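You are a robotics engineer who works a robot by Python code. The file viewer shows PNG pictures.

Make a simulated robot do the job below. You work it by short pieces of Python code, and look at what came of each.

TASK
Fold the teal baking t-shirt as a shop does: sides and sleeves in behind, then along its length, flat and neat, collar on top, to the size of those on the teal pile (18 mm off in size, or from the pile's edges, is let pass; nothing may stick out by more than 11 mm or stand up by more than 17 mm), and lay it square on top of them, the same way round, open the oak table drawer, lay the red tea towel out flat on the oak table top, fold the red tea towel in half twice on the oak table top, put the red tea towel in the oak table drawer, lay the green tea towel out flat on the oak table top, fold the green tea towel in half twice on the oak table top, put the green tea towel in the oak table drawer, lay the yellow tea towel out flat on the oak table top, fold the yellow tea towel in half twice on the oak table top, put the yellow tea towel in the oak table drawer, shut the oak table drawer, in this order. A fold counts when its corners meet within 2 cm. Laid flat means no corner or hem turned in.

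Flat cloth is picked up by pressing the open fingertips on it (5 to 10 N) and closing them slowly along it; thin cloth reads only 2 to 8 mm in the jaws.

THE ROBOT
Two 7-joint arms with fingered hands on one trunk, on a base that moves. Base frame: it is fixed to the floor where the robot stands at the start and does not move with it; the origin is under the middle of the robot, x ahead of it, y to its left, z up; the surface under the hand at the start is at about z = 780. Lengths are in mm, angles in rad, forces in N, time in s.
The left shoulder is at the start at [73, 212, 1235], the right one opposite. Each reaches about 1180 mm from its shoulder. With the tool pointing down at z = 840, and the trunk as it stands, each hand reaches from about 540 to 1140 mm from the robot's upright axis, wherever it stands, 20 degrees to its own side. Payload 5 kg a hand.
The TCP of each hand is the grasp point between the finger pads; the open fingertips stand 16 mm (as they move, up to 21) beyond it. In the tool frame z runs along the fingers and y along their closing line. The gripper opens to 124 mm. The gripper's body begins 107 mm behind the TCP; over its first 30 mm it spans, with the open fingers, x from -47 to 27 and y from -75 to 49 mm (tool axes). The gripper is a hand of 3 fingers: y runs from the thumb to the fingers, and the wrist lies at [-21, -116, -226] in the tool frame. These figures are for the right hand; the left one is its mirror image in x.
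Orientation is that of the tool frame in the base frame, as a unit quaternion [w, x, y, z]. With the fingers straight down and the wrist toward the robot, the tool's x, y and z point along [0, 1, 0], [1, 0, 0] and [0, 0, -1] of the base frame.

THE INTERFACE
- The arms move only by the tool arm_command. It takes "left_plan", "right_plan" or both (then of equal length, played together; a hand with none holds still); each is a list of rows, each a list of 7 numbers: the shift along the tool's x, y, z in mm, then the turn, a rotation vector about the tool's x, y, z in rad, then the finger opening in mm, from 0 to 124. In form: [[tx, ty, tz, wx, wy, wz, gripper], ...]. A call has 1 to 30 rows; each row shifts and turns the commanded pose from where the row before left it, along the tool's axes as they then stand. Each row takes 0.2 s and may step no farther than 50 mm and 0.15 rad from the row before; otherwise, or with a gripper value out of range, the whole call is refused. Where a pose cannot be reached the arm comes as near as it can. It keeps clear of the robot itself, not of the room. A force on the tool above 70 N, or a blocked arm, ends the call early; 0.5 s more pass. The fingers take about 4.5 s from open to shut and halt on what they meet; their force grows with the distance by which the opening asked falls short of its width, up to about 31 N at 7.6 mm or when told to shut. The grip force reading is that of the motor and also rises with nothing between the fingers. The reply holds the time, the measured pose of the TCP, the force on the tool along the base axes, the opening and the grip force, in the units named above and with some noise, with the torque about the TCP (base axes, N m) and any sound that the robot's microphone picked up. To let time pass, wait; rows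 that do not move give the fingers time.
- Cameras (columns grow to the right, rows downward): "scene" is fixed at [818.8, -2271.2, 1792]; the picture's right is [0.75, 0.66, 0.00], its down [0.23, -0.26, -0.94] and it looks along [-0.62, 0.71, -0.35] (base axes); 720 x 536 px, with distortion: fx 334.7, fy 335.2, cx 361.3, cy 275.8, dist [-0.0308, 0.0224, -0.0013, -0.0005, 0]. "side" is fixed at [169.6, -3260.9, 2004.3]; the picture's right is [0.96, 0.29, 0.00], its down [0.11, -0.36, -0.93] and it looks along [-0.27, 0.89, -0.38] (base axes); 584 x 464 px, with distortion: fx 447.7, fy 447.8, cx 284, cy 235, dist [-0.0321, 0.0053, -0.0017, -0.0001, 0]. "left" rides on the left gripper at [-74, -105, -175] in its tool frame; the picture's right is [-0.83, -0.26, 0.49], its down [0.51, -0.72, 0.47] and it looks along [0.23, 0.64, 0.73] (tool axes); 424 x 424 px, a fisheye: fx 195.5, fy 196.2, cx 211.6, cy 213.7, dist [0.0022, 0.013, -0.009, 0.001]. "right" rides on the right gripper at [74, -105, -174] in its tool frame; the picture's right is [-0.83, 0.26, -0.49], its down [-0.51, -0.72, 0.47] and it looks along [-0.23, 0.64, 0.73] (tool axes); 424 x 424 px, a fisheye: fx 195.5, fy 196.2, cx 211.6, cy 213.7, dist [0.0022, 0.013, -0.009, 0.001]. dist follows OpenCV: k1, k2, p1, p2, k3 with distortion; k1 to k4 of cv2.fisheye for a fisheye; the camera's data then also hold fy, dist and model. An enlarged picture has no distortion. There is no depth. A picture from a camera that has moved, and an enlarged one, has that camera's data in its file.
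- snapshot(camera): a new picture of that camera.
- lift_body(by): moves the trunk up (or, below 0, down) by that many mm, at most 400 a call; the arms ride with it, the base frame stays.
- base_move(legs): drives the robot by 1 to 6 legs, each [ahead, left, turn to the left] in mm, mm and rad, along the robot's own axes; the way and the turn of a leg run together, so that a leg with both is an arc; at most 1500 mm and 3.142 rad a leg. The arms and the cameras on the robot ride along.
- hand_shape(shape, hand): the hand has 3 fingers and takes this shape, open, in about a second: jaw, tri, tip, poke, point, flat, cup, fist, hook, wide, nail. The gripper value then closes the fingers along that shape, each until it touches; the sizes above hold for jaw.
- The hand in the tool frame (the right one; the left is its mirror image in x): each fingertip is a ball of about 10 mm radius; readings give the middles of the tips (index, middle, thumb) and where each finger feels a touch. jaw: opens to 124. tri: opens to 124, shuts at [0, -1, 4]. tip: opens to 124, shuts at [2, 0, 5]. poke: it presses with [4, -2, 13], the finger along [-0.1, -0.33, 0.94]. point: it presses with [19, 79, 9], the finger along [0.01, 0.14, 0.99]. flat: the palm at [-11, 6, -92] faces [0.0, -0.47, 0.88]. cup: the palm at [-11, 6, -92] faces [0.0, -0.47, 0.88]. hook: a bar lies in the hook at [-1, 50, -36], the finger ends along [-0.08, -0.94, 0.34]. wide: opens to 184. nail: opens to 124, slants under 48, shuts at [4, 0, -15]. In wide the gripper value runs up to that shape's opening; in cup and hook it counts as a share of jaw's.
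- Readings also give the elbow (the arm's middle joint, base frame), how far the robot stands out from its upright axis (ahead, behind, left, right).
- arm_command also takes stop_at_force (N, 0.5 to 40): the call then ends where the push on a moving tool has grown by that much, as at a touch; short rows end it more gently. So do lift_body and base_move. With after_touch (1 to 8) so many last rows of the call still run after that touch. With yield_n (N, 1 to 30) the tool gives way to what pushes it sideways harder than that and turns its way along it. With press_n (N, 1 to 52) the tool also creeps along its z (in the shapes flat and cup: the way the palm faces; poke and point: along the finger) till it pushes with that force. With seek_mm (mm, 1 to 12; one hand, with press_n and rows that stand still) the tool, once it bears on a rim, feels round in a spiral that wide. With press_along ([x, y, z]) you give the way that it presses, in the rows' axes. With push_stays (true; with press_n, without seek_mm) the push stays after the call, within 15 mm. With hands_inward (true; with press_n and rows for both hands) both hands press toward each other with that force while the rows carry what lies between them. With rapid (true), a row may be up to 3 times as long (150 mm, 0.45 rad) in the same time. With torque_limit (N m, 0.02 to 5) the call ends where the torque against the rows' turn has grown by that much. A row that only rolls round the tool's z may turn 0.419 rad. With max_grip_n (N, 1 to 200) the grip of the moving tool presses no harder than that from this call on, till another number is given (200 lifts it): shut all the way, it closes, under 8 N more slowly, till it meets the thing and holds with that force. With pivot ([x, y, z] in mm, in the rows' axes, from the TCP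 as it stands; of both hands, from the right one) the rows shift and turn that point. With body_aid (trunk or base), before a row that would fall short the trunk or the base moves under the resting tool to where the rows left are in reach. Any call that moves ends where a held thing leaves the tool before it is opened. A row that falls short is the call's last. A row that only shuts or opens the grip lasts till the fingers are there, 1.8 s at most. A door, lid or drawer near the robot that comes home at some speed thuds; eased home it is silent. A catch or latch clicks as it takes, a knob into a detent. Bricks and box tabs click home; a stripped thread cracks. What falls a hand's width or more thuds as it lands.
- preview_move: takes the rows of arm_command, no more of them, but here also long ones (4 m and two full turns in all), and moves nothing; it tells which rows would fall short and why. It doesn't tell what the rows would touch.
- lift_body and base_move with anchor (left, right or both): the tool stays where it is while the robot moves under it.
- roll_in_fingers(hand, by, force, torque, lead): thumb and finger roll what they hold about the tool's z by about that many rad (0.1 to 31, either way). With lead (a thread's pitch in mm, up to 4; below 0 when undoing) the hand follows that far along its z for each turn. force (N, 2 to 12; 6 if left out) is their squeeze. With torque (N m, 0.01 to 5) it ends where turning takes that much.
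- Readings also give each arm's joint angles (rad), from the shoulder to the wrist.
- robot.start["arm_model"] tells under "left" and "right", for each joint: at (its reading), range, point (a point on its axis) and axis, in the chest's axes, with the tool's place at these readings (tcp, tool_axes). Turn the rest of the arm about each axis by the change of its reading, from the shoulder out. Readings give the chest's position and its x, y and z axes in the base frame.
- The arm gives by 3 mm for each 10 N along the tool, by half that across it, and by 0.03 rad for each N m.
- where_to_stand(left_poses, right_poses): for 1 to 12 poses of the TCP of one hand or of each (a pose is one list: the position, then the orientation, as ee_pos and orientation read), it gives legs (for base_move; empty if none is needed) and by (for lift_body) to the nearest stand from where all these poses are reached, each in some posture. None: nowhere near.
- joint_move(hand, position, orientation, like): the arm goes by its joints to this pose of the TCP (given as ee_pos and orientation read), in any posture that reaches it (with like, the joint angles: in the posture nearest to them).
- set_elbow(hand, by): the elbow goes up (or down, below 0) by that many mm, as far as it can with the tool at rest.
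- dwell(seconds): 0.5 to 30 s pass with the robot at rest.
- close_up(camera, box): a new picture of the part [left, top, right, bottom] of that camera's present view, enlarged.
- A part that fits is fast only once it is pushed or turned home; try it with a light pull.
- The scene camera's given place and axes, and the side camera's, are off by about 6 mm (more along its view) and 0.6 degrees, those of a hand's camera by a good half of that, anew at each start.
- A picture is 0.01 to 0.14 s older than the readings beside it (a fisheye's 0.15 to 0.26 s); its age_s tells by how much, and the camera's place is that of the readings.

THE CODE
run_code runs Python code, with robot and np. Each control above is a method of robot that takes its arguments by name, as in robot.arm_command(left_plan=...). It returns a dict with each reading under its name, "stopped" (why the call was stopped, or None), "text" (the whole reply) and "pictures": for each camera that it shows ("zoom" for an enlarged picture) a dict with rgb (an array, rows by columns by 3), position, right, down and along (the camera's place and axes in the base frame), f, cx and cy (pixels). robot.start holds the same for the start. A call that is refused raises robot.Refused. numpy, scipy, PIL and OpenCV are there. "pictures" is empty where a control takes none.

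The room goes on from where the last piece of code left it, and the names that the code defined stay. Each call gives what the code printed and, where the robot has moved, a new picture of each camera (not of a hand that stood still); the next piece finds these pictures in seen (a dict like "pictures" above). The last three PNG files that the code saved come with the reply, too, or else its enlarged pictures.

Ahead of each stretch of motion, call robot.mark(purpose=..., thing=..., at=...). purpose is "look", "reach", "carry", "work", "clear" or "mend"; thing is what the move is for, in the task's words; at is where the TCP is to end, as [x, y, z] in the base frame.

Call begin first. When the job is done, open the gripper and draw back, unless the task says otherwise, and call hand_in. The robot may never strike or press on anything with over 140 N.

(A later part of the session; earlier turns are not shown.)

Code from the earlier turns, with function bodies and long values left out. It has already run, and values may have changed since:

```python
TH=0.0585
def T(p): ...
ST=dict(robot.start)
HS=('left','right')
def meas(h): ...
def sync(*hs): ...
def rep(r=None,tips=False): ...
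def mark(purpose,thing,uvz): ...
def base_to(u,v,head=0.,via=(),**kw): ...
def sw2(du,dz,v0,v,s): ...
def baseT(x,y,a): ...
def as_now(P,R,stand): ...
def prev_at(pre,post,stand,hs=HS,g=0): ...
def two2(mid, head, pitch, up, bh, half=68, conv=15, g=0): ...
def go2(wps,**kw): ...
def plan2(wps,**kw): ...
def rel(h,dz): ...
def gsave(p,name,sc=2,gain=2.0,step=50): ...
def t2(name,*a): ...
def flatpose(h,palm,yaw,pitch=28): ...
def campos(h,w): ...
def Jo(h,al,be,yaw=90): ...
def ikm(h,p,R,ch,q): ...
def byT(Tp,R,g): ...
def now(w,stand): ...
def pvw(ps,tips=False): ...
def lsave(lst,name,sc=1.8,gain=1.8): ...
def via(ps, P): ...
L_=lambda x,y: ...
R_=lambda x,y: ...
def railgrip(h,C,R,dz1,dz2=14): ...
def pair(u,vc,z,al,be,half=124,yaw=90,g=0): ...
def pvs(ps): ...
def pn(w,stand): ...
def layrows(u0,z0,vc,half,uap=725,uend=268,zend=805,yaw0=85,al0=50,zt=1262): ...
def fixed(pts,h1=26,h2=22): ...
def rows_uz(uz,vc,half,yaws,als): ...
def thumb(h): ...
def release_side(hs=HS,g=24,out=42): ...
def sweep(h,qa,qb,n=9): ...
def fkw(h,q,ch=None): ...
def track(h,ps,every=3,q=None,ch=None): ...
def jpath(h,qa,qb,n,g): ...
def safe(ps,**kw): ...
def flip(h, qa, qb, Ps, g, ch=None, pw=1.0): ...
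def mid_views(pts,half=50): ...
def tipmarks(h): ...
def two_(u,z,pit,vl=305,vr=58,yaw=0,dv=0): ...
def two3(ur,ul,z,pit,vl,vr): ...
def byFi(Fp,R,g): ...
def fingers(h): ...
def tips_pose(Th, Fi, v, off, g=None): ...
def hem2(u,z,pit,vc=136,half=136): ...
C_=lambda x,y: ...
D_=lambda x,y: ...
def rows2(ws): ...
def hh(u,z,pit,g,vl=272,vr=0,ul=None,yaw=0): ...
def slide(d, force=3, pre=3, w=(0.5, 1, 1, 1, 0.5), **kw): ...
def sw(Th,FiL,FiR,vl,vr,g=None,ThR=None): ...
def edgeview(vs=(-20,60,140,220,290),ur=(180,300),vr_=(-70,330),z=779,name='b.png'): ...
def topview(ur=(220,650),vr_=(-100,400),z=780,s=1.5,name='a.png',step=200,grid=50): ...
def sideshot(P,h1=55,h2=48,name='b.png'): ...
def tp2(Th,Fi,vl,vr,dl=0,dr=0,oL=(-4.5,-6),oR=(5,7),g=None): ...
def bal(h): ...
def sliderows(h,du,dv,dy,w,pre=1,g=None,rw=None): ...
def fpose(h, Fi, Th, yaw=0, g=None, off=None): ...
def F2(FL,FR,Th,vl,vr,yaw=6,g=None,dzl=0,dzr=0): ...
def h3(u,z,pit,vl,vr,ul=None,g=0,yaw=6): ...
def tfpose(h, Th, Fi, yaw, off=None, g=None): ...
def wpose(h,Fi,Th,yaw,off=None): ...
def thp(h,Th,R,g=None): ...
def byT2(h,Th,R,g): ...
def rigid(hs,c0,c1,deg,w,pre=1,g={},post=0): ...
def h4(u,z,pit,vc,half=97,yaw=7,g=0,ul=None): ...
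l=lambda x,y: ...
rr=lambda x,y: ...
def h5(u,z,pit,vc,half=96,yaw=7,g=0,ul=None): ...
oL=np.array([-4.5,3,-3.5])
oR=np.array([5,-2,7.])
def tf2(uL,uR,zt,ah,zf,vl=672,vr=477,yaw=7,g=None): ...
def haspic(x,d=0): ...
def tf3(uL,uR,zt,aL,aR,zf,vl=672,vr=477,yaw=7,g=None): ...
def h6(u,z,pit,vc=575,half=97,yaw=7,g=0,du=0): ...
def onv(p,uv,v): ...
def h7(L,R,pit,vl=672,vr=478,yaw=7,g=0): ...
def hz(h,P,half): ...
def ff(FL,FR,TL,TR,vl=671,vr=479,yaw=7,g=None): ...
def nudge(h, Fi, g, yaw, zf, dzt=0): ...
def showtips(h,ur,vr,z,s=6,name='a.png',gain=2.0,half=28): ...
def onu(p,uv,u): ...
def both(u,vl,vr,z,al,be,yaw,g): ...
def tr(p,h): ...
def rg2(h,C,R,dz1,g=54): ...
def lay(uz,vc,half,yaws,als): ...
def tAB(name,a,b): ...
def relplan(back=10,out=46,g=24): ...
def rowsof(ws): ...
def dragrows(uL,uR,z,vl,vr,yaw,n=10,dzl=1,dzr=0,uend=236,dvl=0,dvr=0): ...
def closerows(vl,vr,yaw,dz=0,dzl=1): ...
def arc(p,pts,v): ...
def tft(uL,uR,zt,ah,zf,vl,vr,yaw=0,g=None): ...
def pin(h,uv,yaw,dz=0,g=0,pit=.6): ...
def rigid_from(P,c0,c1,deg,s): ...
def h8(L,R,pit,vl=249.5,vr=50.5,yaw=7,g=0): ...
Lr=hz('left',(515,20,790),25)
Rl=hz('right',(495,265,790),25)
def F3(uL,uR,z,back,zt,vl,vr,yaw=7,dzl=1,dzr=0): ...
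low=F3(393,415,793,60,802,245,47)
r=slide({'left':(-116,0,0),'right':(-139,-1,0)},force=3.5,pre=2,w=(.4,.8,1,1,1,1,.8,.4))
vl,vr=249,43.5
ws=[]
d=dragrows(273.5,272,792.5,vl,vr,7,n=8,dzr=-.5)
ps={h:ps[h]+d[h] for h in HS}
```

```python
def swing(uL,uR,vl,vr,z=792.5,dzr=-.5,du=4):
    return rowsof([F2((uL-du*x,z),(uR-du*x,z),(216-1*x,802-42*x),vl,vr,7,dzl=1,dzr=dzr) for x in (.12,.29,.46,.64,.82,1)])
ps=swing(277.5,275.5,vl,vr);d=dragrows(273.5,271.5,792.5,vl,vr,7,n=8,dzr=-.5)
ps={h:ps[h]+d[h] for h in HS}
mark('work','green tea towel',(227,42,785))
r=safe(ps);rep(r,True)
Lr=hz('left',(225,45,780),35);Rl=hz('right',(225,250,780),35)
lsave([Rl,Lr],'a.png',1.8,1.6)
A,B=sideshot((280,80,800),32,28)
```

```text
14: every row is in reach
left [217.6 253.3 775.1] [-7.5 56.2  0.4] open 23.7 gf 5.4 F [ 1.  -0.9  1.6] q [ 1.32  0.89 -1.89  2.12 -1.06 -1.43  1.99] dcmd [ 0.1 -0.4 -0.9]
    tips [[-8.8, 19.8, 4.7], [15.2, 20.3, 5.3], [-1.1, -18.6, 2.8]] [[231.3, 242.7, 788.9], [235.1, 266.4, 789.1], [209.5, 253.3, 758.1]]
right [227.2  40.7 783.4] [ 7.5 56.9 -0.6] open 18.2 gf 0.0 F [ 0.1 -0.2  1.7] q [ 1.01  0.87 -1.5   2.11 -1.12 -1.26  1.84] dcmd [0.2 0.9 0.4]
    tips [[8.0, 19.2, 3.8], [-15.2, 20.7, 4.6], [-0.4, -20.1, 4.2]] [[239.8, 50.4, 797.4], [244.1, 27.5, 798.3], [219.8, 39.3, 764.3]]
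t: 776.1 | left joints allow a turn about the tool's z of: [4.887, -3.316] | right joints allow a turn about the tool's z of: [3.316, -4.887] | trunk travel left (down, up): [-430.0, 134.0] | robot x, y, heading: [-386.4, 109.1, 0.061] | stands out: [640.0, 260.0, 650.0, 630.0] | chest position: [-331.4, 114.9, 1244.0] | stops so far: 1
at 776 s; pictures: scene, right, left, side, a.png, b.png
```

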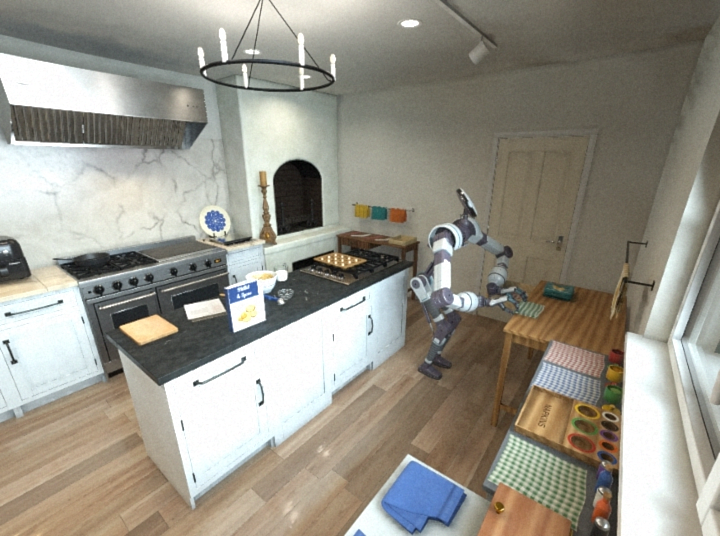

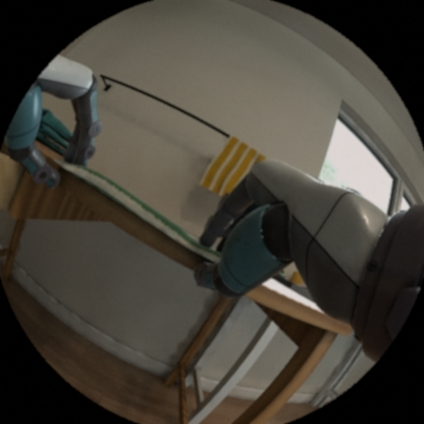

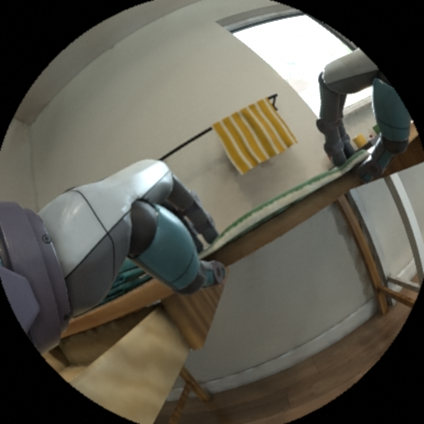

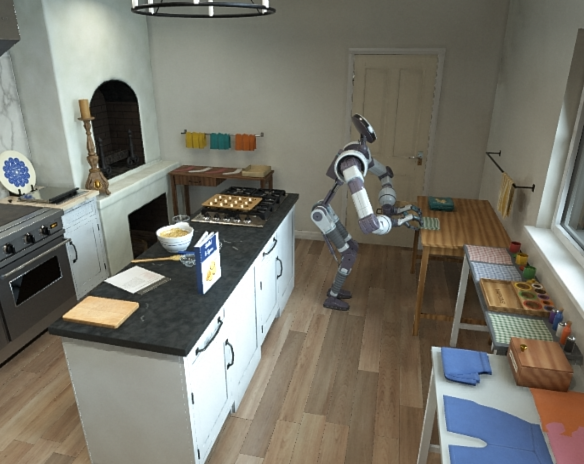

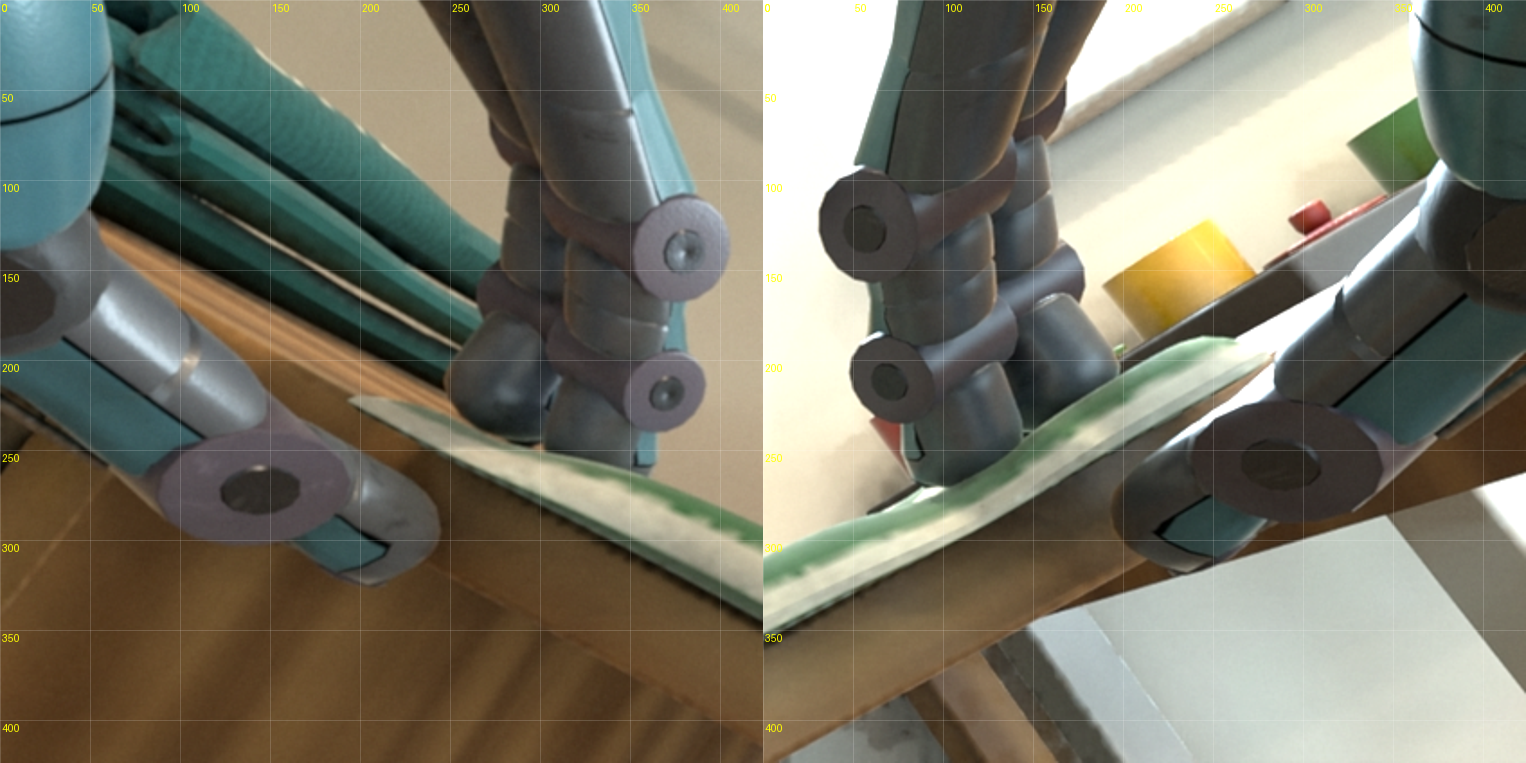

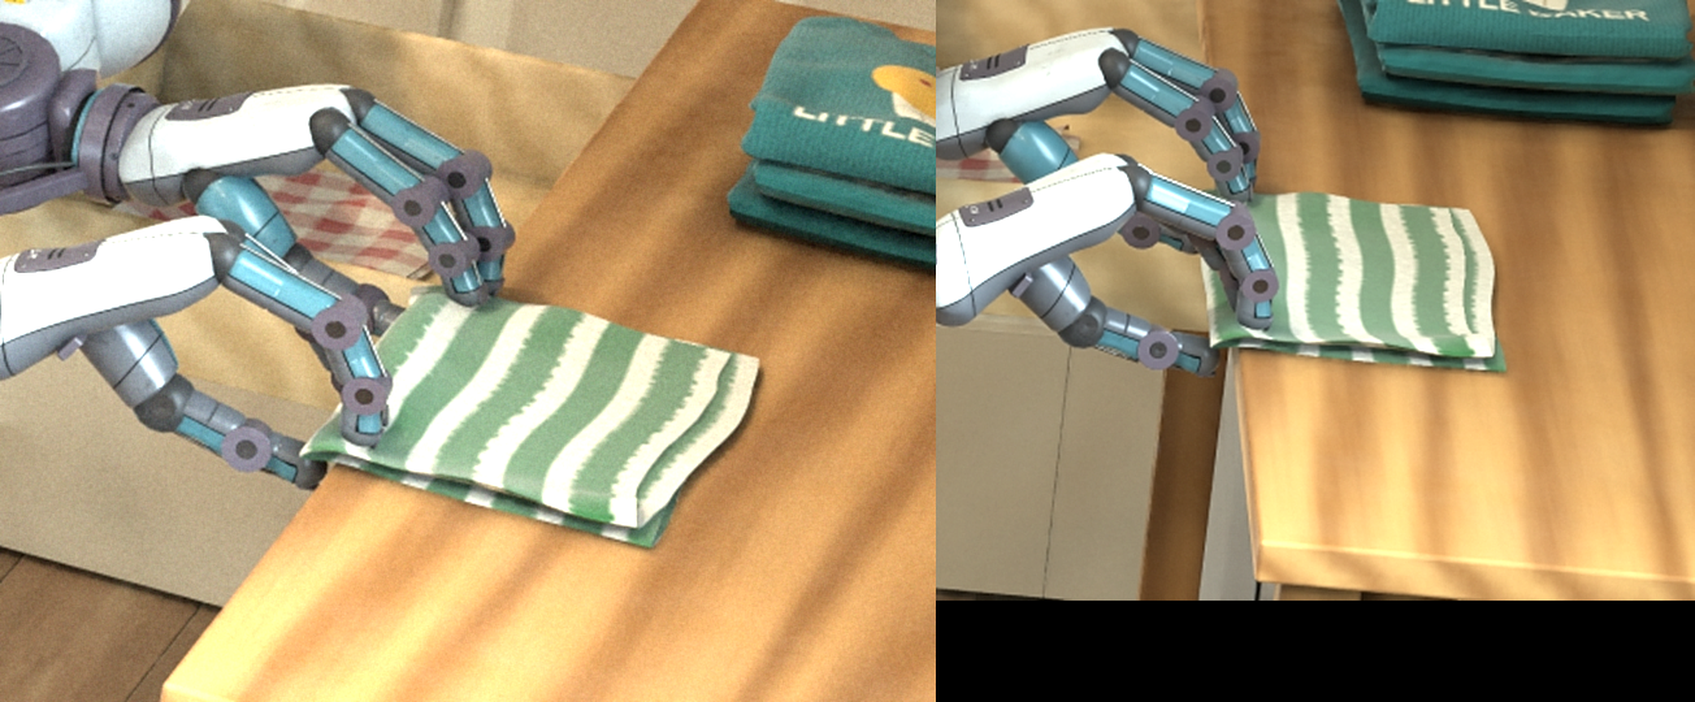

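```python
tAB('foldR',(302,452),(1212,345))
ws=[F2((232,792.5),(232,792.5),(217,768),vl,vr,yaw=7,g=9,dzl=1),F2((229,793.5),(229,793.5),(217,772),vl,vr,yaw=7,g=4,dzl=1),F2((227,794.5),(227,794.5),(216,775),vl,vr,yaw=7,g=0,dzl=1),F2((225,795.5),(225,795.5),(215,777),vl,vr,yaw=7,g=0,dzl=1),F2((224,800),(224,800),(214,782),vl,vr,yaw=7,g=0,dzl=1)]
r=safe(rowsof(ws+[ws[-1]]*2),max_grip_n=16);rep(r,True)
Lr=hz('left',(215,45,790),35);Rl=hz('right',(215,250,790),35)
lsave([Rl,Lr],'a.png',1.8,1.6)
A,B=sideshot((280,80,800),32,28)
```

```text
foldR [218.3  17.  777.7] [0.6, 0.6]
7: every row is in reach
left [210.3 252.6 789.2] [-7.4 60.6  0.4] open 0.0 gf 16.3 F [ 0.9 -0.6  1.2] q [ 1.3   0.89 -1.88  2.12 -1.15 -1.47  2.  ] dcmd [-0.5 -0.4 -1.4]
    tips [[-10.8, 6.4, 6.2], [15.5, 6.0, 4.6], [-1.2, -13.6, 4.7]] [[217.5, 240.9, 791.7], [219.1, 267.1, 792.2], [207.6, 251.8, 775.0]]
right [220.1  40.9 798.2] [ 7.8 61.  -0.8] open 0.0 gf 16.1 F [ 0.2 -0.2  1.3] q [ 1.    0.87 -1.5   2.12 -1.21 -1.28  1.87] dcmd [-0.3  0.5  0.1]
    tips [[10.5, 5.6, 5.5], [-15.8, 6.1, 6.4], [1.3, -13.6, 5.1]] [[226.2, 52.3, 800.4], [230.5, 26.3, 800.5], [217.8, 41.8, 783.8]]
t: 777.9 | left_mean force: [0.86, -1.11, 1.2] | right_mean force: [0.24, 0.44, 0.99] | left joints allow a turn about the tool's z of: [4.712, -3.316] | right joints allow a turn about the tool's z of: [3.316, -4.712] | trunk travel left (down, up): [-430.0, 134.0] | robot x, y, heading: [-386.4, 109.1, 0.061] | stands out: [620.0, 260.0, 650.0, 630.0] | chest position: [-331.8, 114.9, 1244.0] | stops so far: 1
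at 778 s; pictures: scene, right, left, side, a.png, b.png
```

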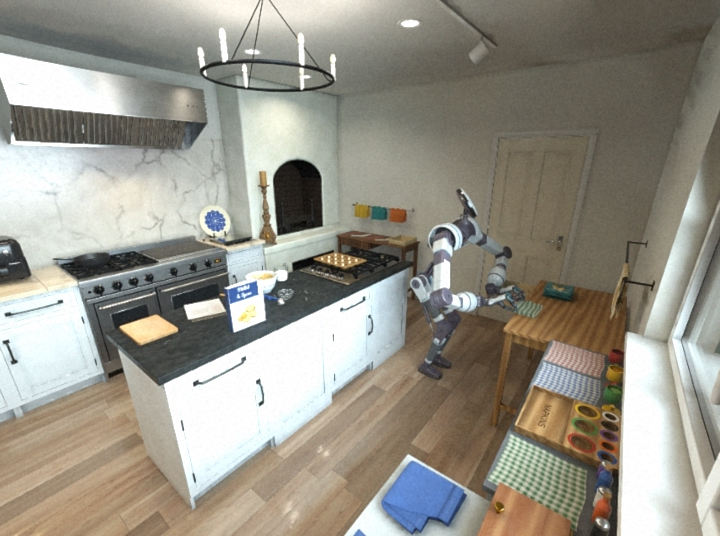

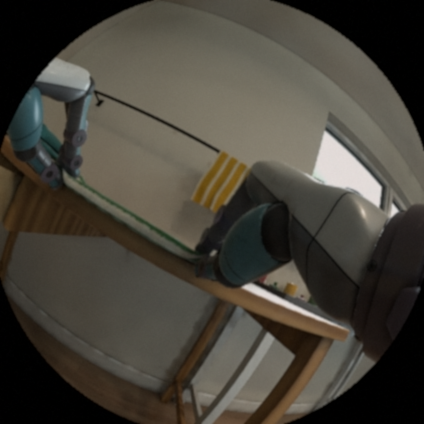

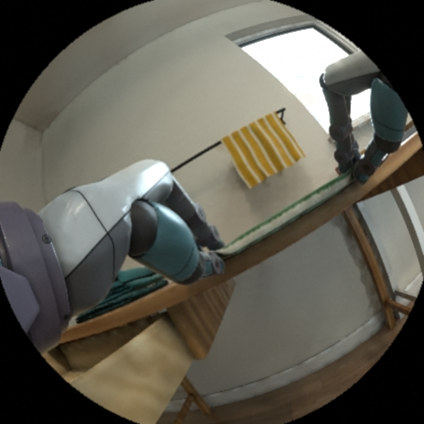

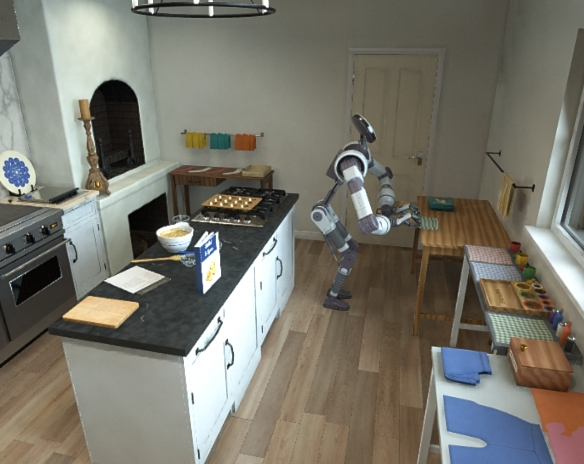

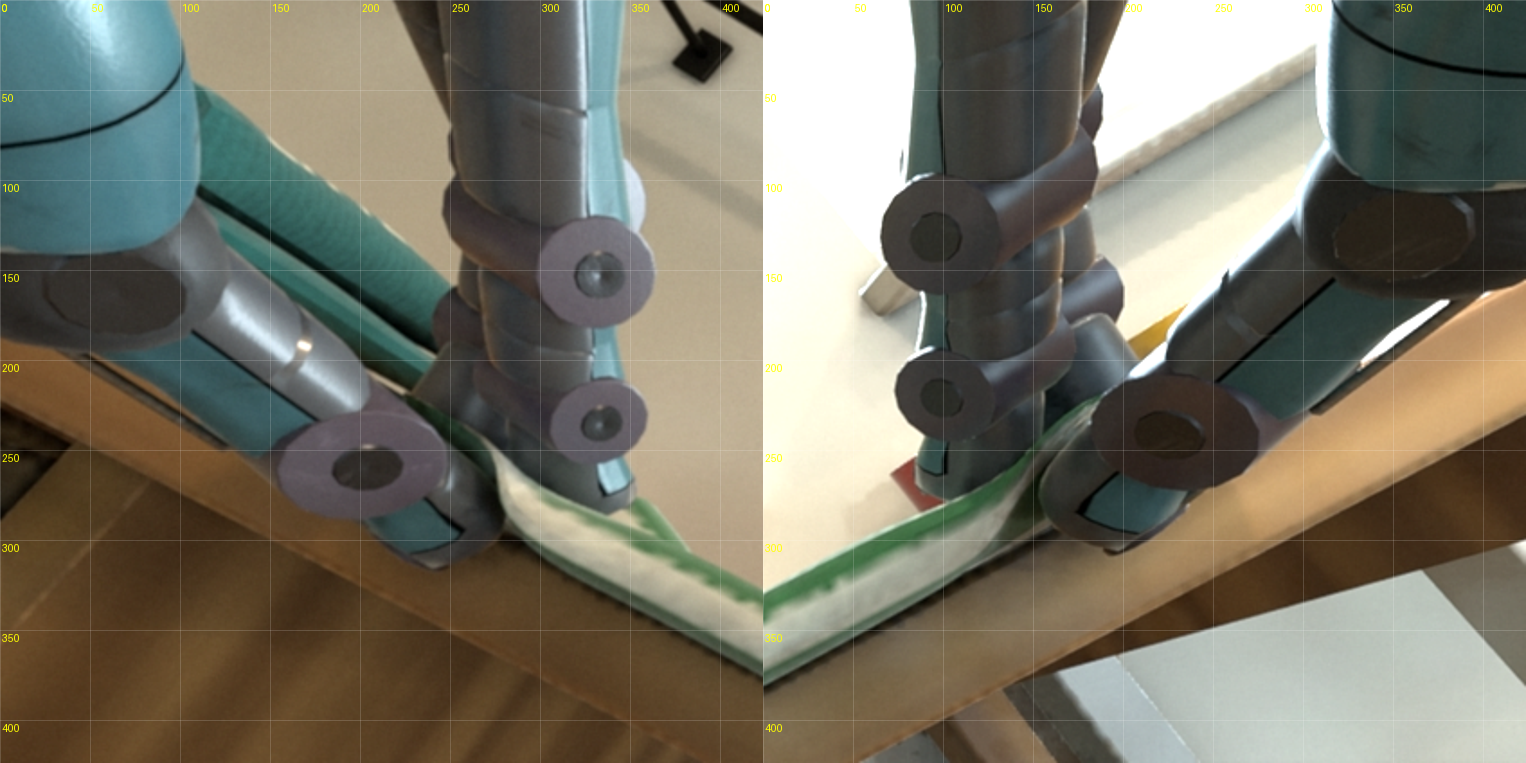

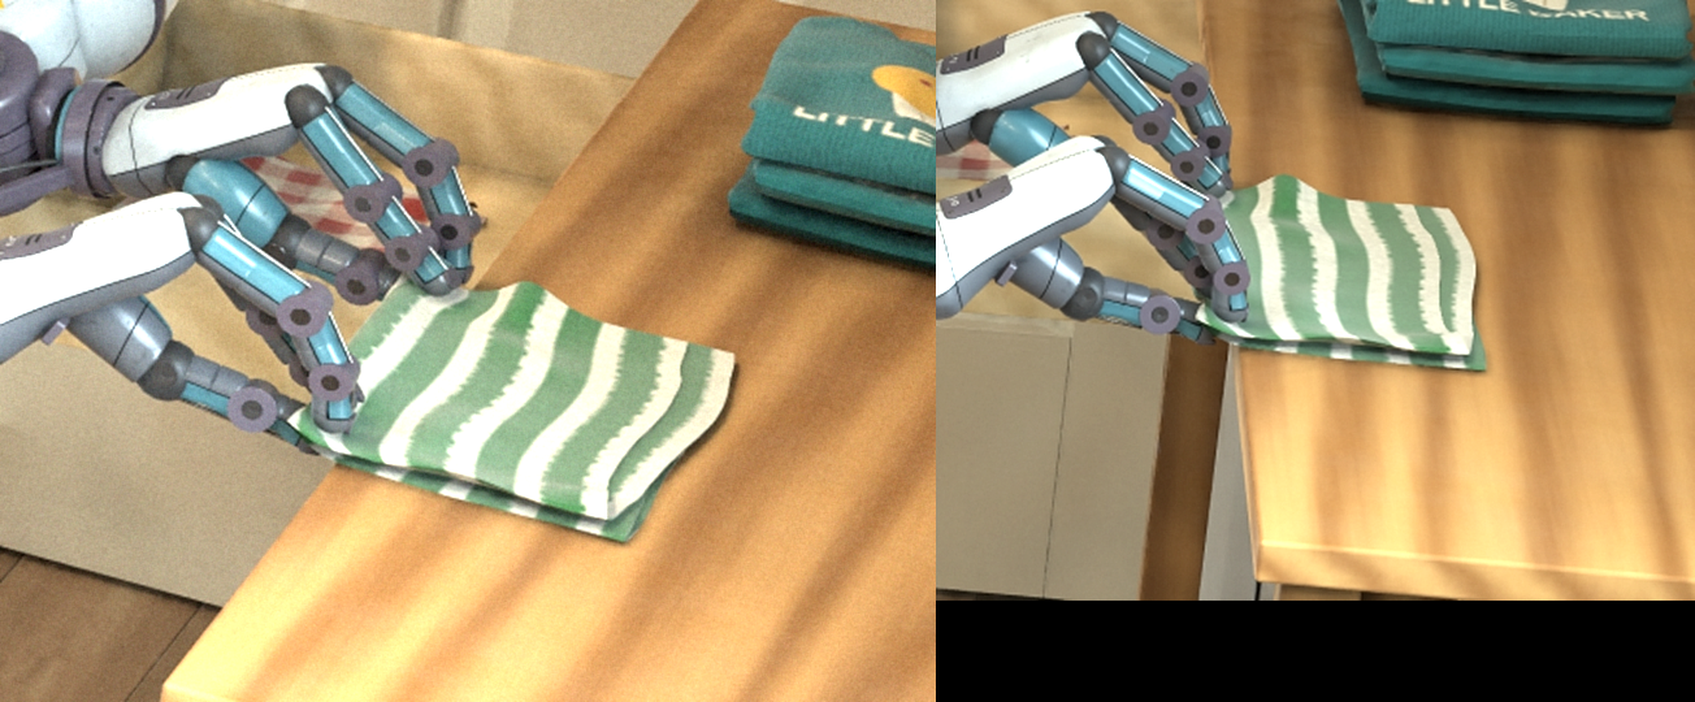

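```python
wp=[h8((218,830),(218,830),44,249,44),h8((222,890),(222,890),18,248.5,44.5),h8((226,952),(226,952),-2,248,45)]
mark('carry','green tea towel',wp[-1]['right'][0])
ps=plan2(wp,step=25,rot=.11);r=safe(ps);rep(r,True)
Lr=hz('left',(225,45,930),45);Rl=hz('right',(225,250,930),45)
lsave([Rl,Lr],'a.png',1.8,1.6)
A,B=sideshot((240,80,870),36,32)
```

```text
12: every row is in reach
left [223.2 249.9 945.4] [-7.2 -2.3  0.2] open 0.0 gf 15.7 F [-0.1 -0.4 -1.2] q [ 1.92  0.93 -1.58  2.32  0.85 -1.37  1.32] dcmd [ 1.7 -1.1 -2.1]
    tips [[-10.8, 6.4, 6.2], [15.5, 6.0, 4.6], [-1.2, -13.6, 4.7]] [[227.9, 238.4, 938.9], [230.9, 264.6, 940.6], [209.4, 250.4, 941.2]]
right [232.1  43.5 958.5] [ 7.2 -2.  -0.3] open 0.0 gf 15.7 F [ 0.1 -0.3 -0.1] q [ 1.57  0.82 -1.15  2.3   0.78 -1.6   1.17] dcmd [ 1.1  0.5 -0.5]
    tips [[10.4, 5.5, 6.1], [-15.8, 6.1, 6.4], [1.3, -13.6, 5.1]] [[236.1, 54.4, 952.2], [240.0, 28.5, 952.0], [218.3, 43.0, 953.9]]
t: 780.7 | left joints allow a turn about the tool's z of: [4.189, -1.571] | right joints allow a turn about the tool's z of: [1.571, -4.189] | trunk travel left (down, up): [-430.0, 134.0] | robot x, y, heading: [-386.4, 109.1, 0.061] | stands out: [670.0, 260.0, 650.0, 630.0] | chest position: [-331.4, 115.0, 1244.0] | stops so far: 1
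at 781 s; pictures: scene, right, left, side, a.png, b.png
```

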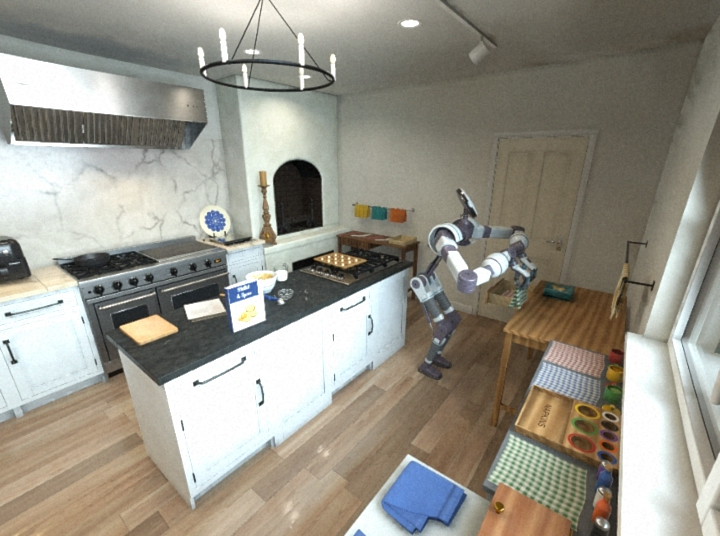

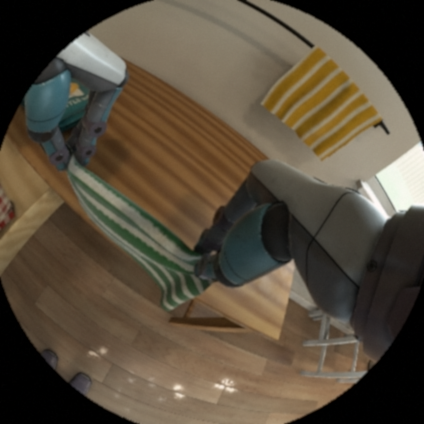

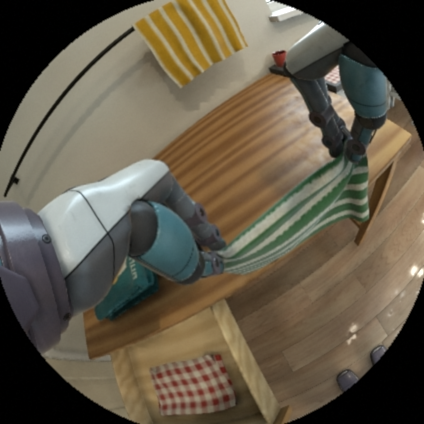

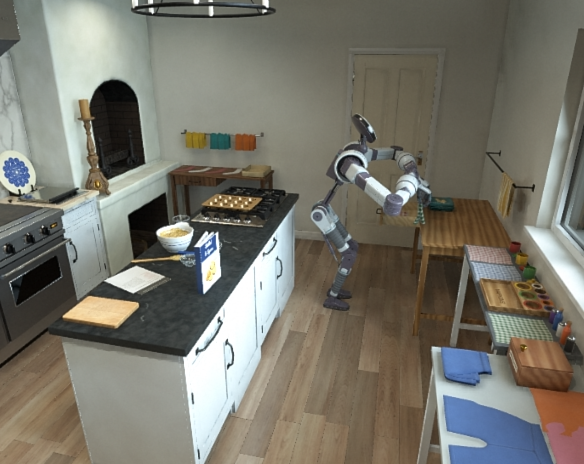

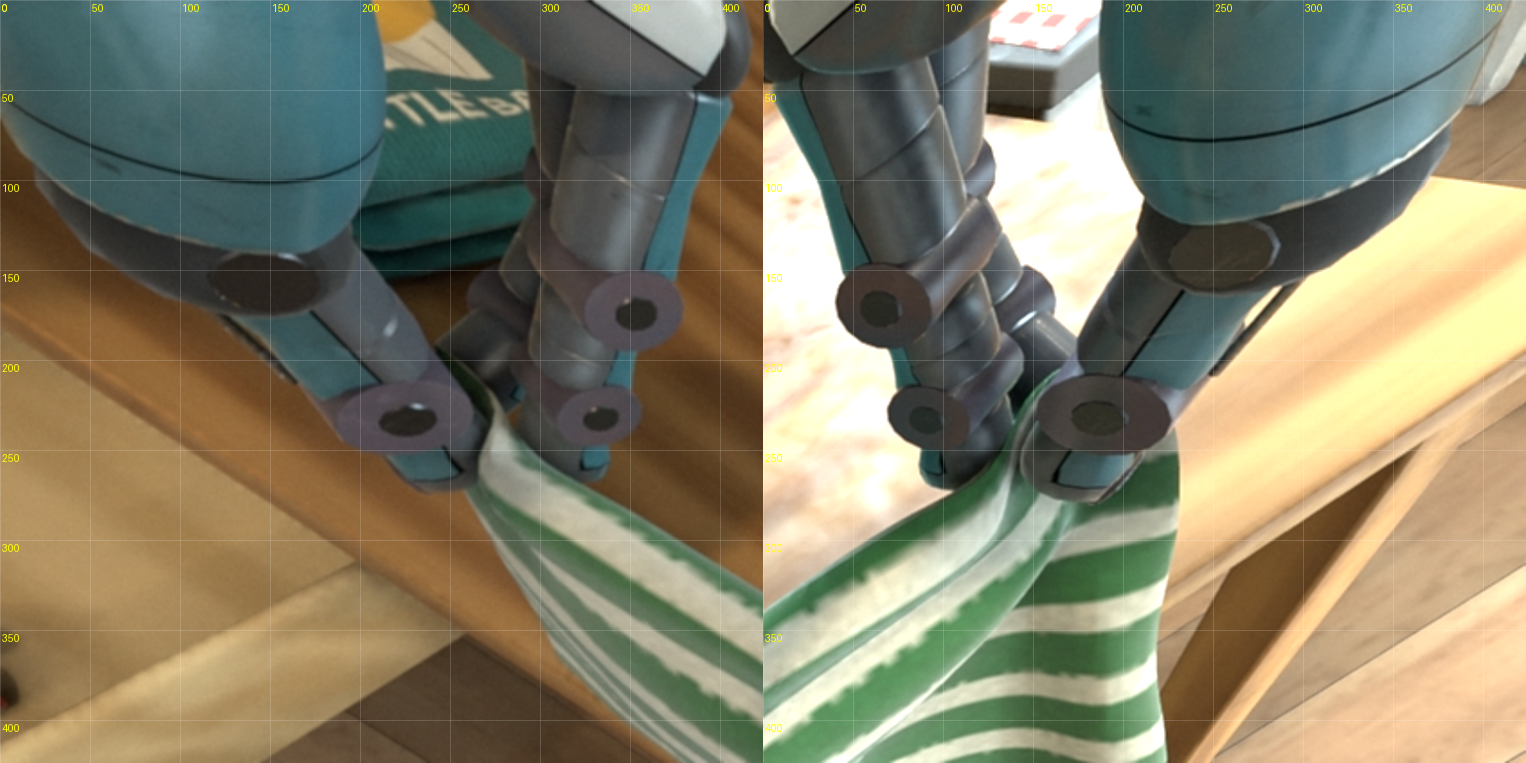

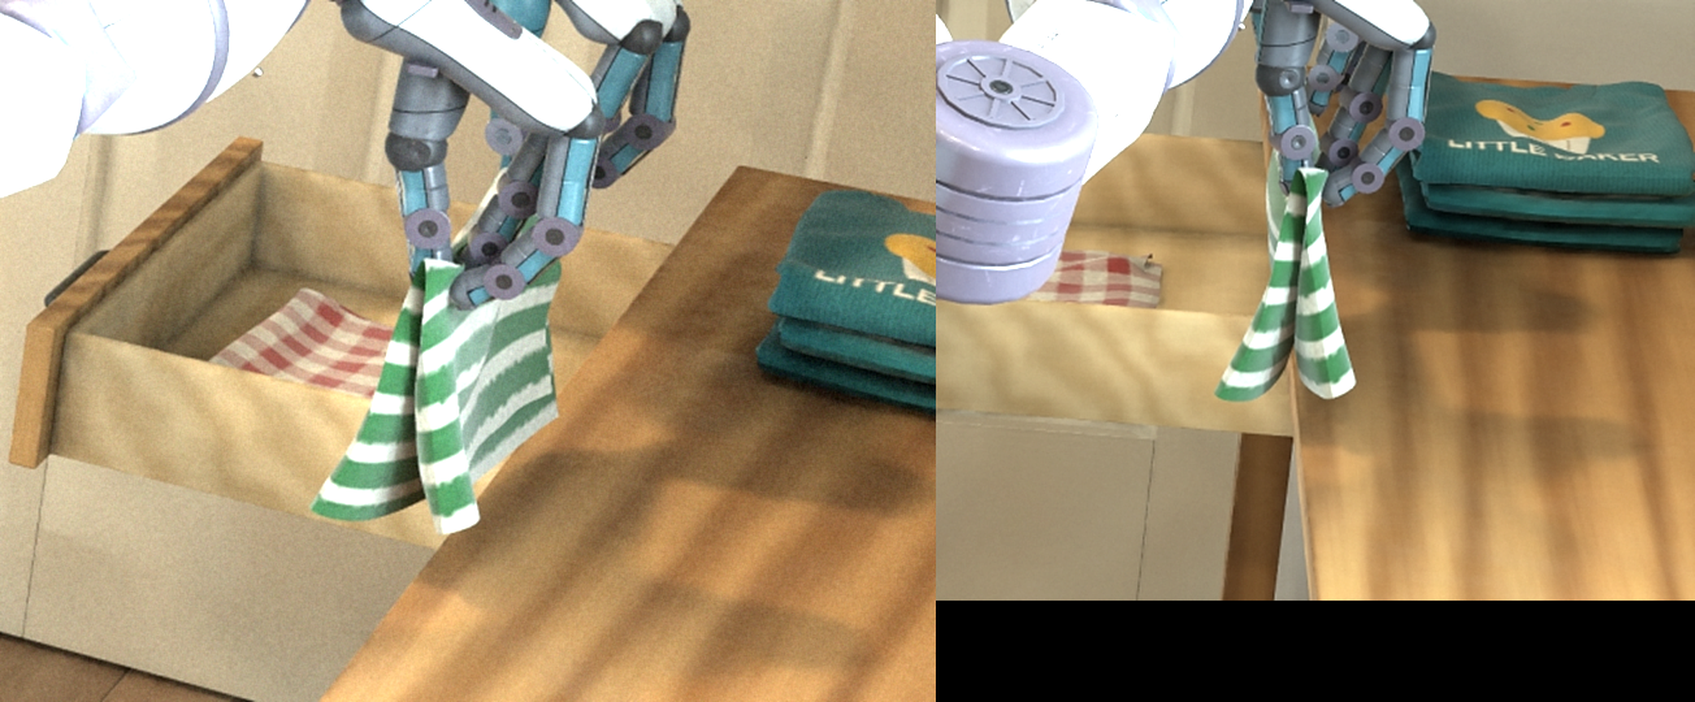

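```python
mark('carry','green tea towel',(20,520,958))
r=base_to(-590,606,via=[(-445,500,0.)]);rep(r)
x,y,a=ST['robot x, y, heading'];print(T([x,y,0]),a-TH)
A,B=sideshot((80,580,800),40,36)
```

```text
left [  9.7 724.6 945.6] [-6.7 -2.3  0.3] open 0.0 gf 15.9 F [ 0.1 -0.7 -0.9] q [ 1.92  0.93 -1.58  2.32  0.85 -1.37  1.33] dcmd [0. 0. 0.]
right [ 20.7 518.4 958.2] [ 7.5 -1.9 -0.2] open 0.0 gf 15.9 F [-0.1 -0.5 -0.1] q [ 1.57  0.82 -1.15  2.3   0.78 -1.6   1.17] dcmd [0. 0. 0.]
t: 786.9 | trunk travel left (down, up): [-429.0, 134.0] | robot x, y, heading: [-625.1, 569.9, 0.068] | stands out: [670.0, 260.0, 650.0, 630.0] | chest position: [-570.6, 572.2, 1244.0] | stops so far: 1
[-590.71054334  605.47260383    0.        ] 0.009500000000000001
at 787 s; pictures: scene, right, left, side, b.png
```

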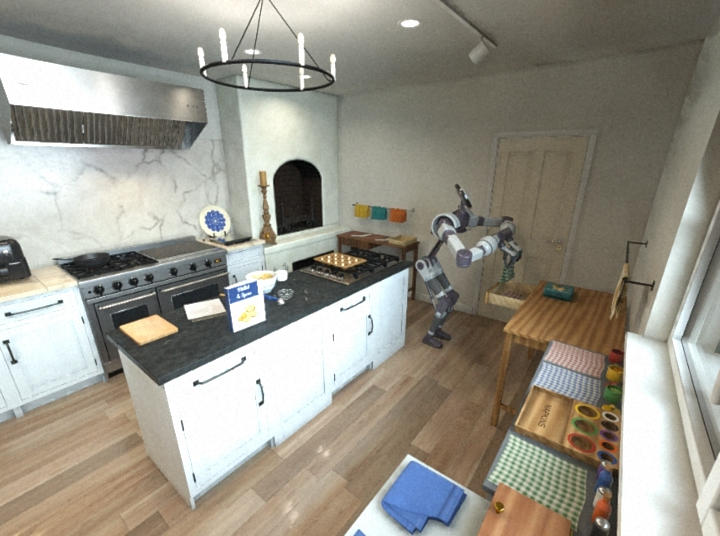

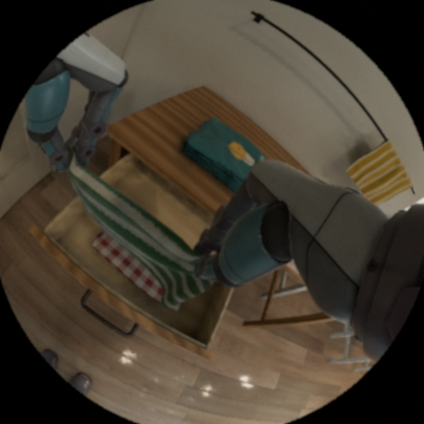

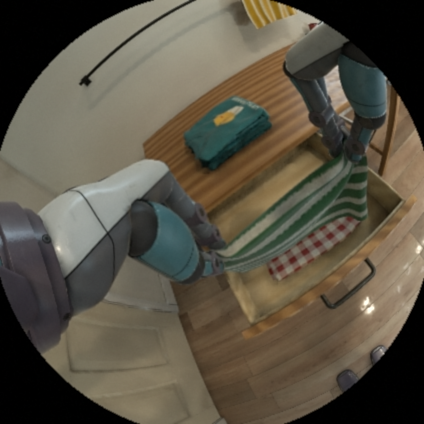

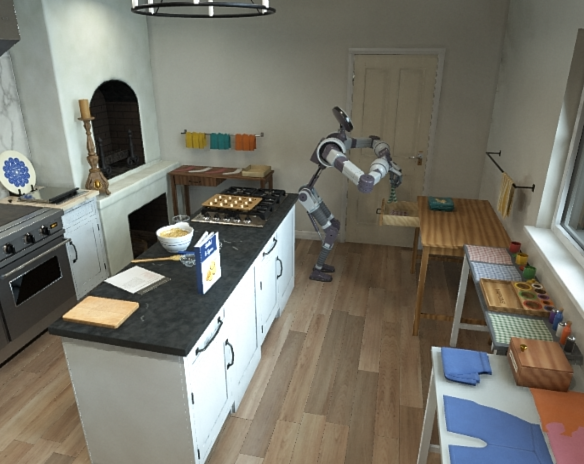

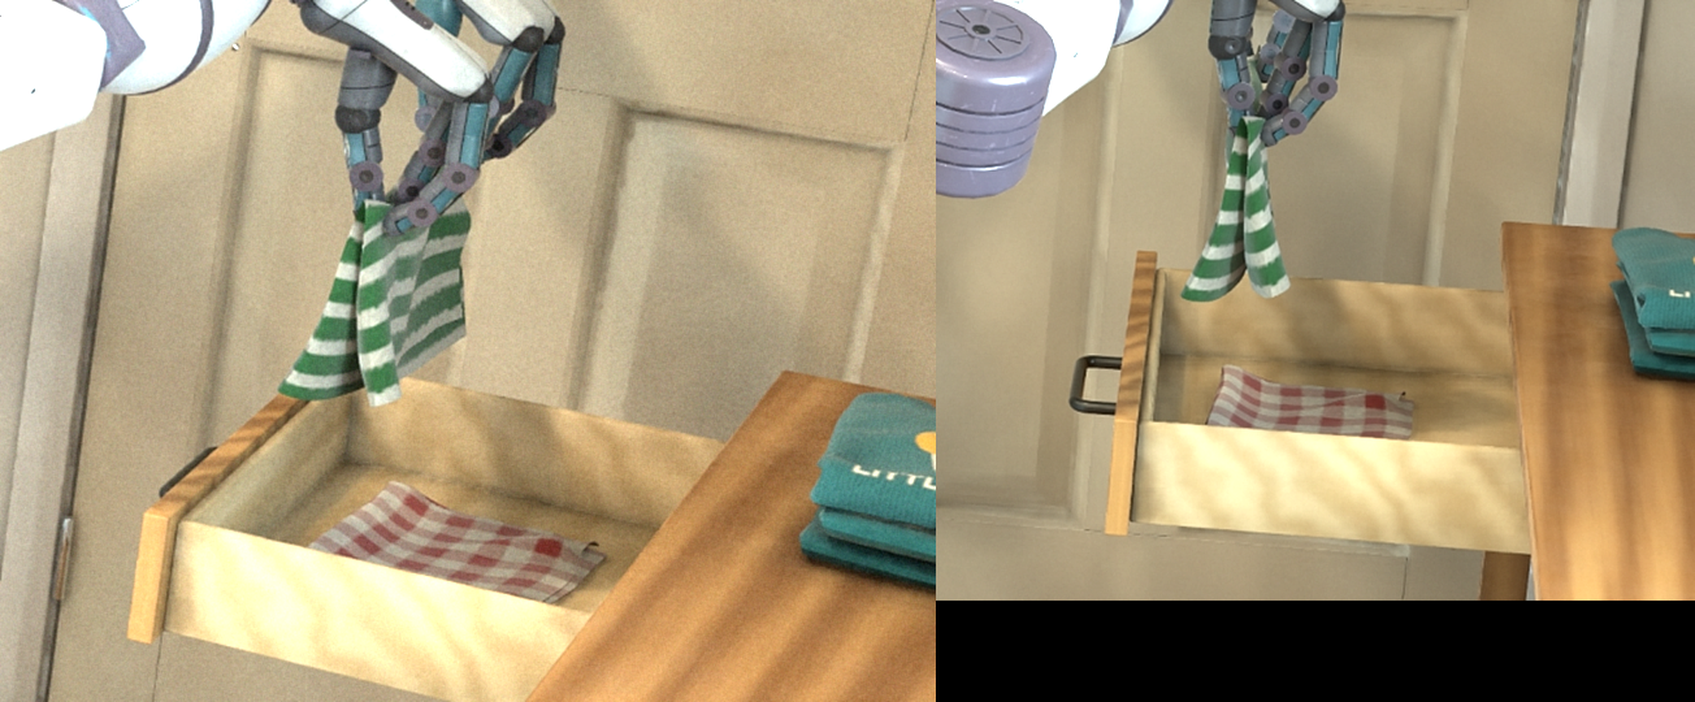

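```python
tAB('lower R',(279,392),(1181,296));tAB('upper R a',(372,405),(1265,297));tAB('upper R b',(400,398),(1290,288));tAB('top R',(370,203),(1250,118))
print('left bottom',onu(A,(466/1.3,335/1.3),20).round(1),onv(A,(466/1.3,335/1.3),735).round(1))
print('pinches true',T(meas('left')[0])-oL,T(meas('right')[0])-oR)
Lr=hz('left',(20,560,850),70);Rl=hz('right',(20,680,850),70)
lsave([Rl,Lr],'a.png',1.8,1.8)
```

```text
lower R [-34.1 486.8 809.3] [0.4, 0.4]
upper R a [ 32.3 480.2 816. ] [0.1, 0.1]
upper R b [ 51.1 476.4 826.6] [0.4, 0.4]
top R [  7.4 491.  961.5] [0.2, 0.2]
left bottom [ 20.  796.  778.7] [ 32.9 735.  798.6]
pinches true [ 14.17993764 721.57352892 949.1       ] [ 15.74306765 520.37397229 951.2       ]
at 790 s; pictures: a.png
```

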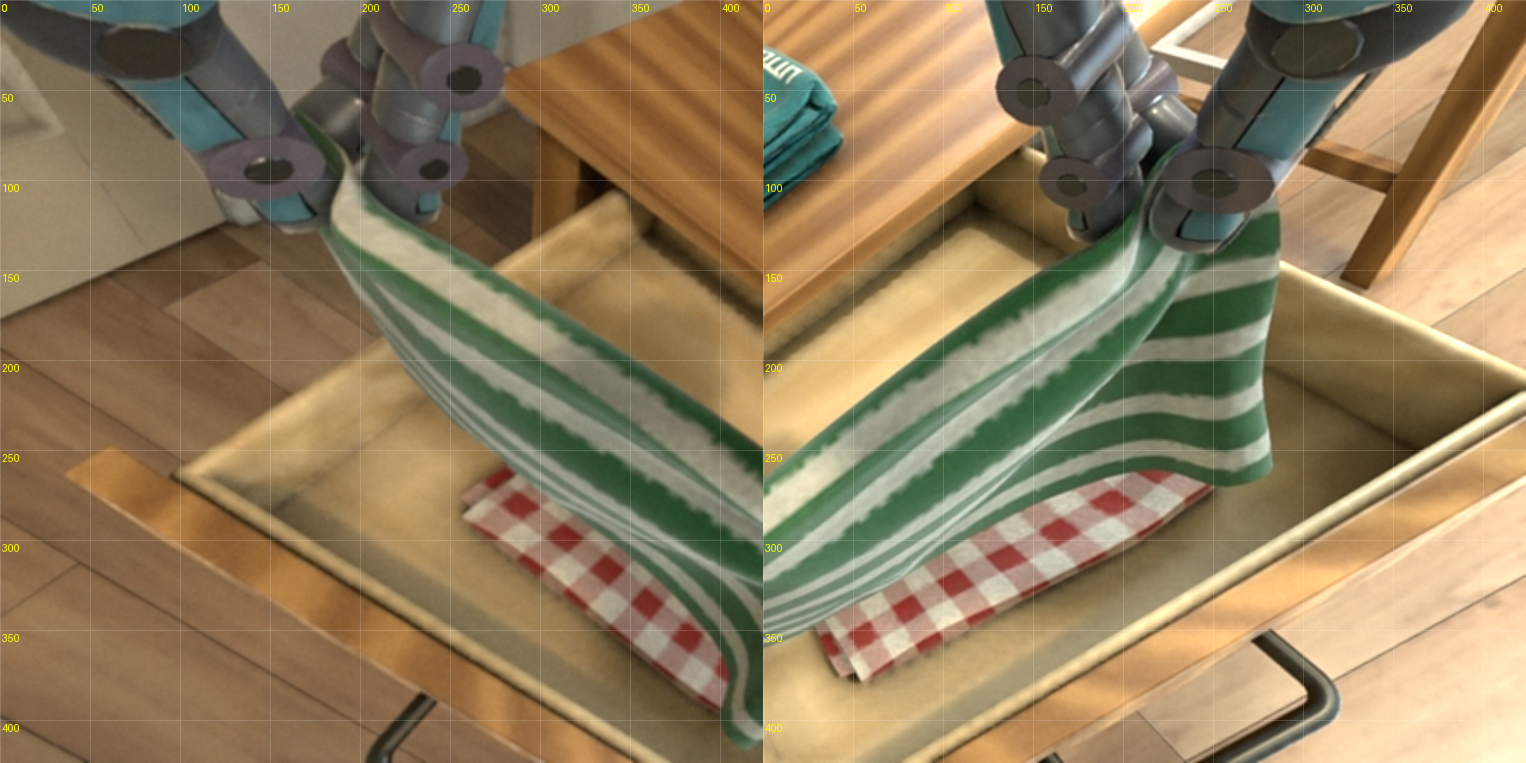

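```python
VL,VR=709,507.5
def h9(L,R,pit,g=0,dv=0): return h7(L,R,pit,VL+dv,VR+dv,7,g)
wp=[h9((100,925),(101,925),11,dv=7),h9((165,885),(166,884),21,dv=2),h9((198,848),(201,846),25),h9((203,824),(208,821),25)]
mark('carry','green tea towel',wp[-1]['right'][0])
ps=plan2(wp,step=30,rot=.1)
track('left',ps['left'],5);track('right',ps['right'],5)
r=safe(ps);rep(r)
A,B=sideshot((170,580,740),30,28)
Lr=hz('left',(180,520,700),60);Rl=hz('right',(200,700,700),60)
lsave([Rl,Lr],'a.png',1.8,2.0)
```

```text
l [128. 716. 905.] [-7. 16.  0.] [ 1.77  0.88 -1.59  2.14  0.39 -1.17  1.38] 0 [-210. 1170. 1140.]
    l [198. 712. 820.] [-7. 25. -0.] [ 1.59  0.8  -1.56  1.92  0.04 -1.01  1.49] 0 [-200. 1140. 1070.]
    r [140. 510. 914.] [ 7. 16.  0.] [ 1.49  0.83 -1.23  2.13  0.37 -1.28  1.18] 0 [-210.   70. 1060.]
    r [213. 505. 828.] [ 7. 25. -0.] [ 1.36  0.77 -1.25  1.9   0.06 -1.02  1.26] 0 [-220.   90. 1010.]
10: every row is in reach
left [198.6 711.9 820.5] [-7.2 25.   0. ] open 0.0 gf 15.8 F [-0.1 -1.3 -0.6] q [ 1.64  0.8  -1.63  1.92  0.04 -1.    1.53] dcmd [ 0.1 -0.1  0. ]
right [212.3 506.1 828.1] [ 7.4 24.9 -0.2] open 0.0 gf 15.7 F [-0.  -0.3  0.2] q [ 1.35  0.77 -1.23  1.9   0.06 -1.02  1.24] dcmd [-0.7  0.6  0.1]
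t: 792.4 | left joints allow a turn about the tool's z of: [5.934, -1.92] | right joints allow a turn about the tool's z of: [1.571, -1.047] | trunk travel left (down, up): [-429.0, 134.0] | robot x, y, heading: [-625.1, 570.0, 0.068] | stands out: [840.0, 260.0, 610.0, 610.0] | chest position: [-571.1, 572.5, 1244.0] | stops so far: 1
at 793 s; pictures: scene, right, left, side, b.png, a.png
```

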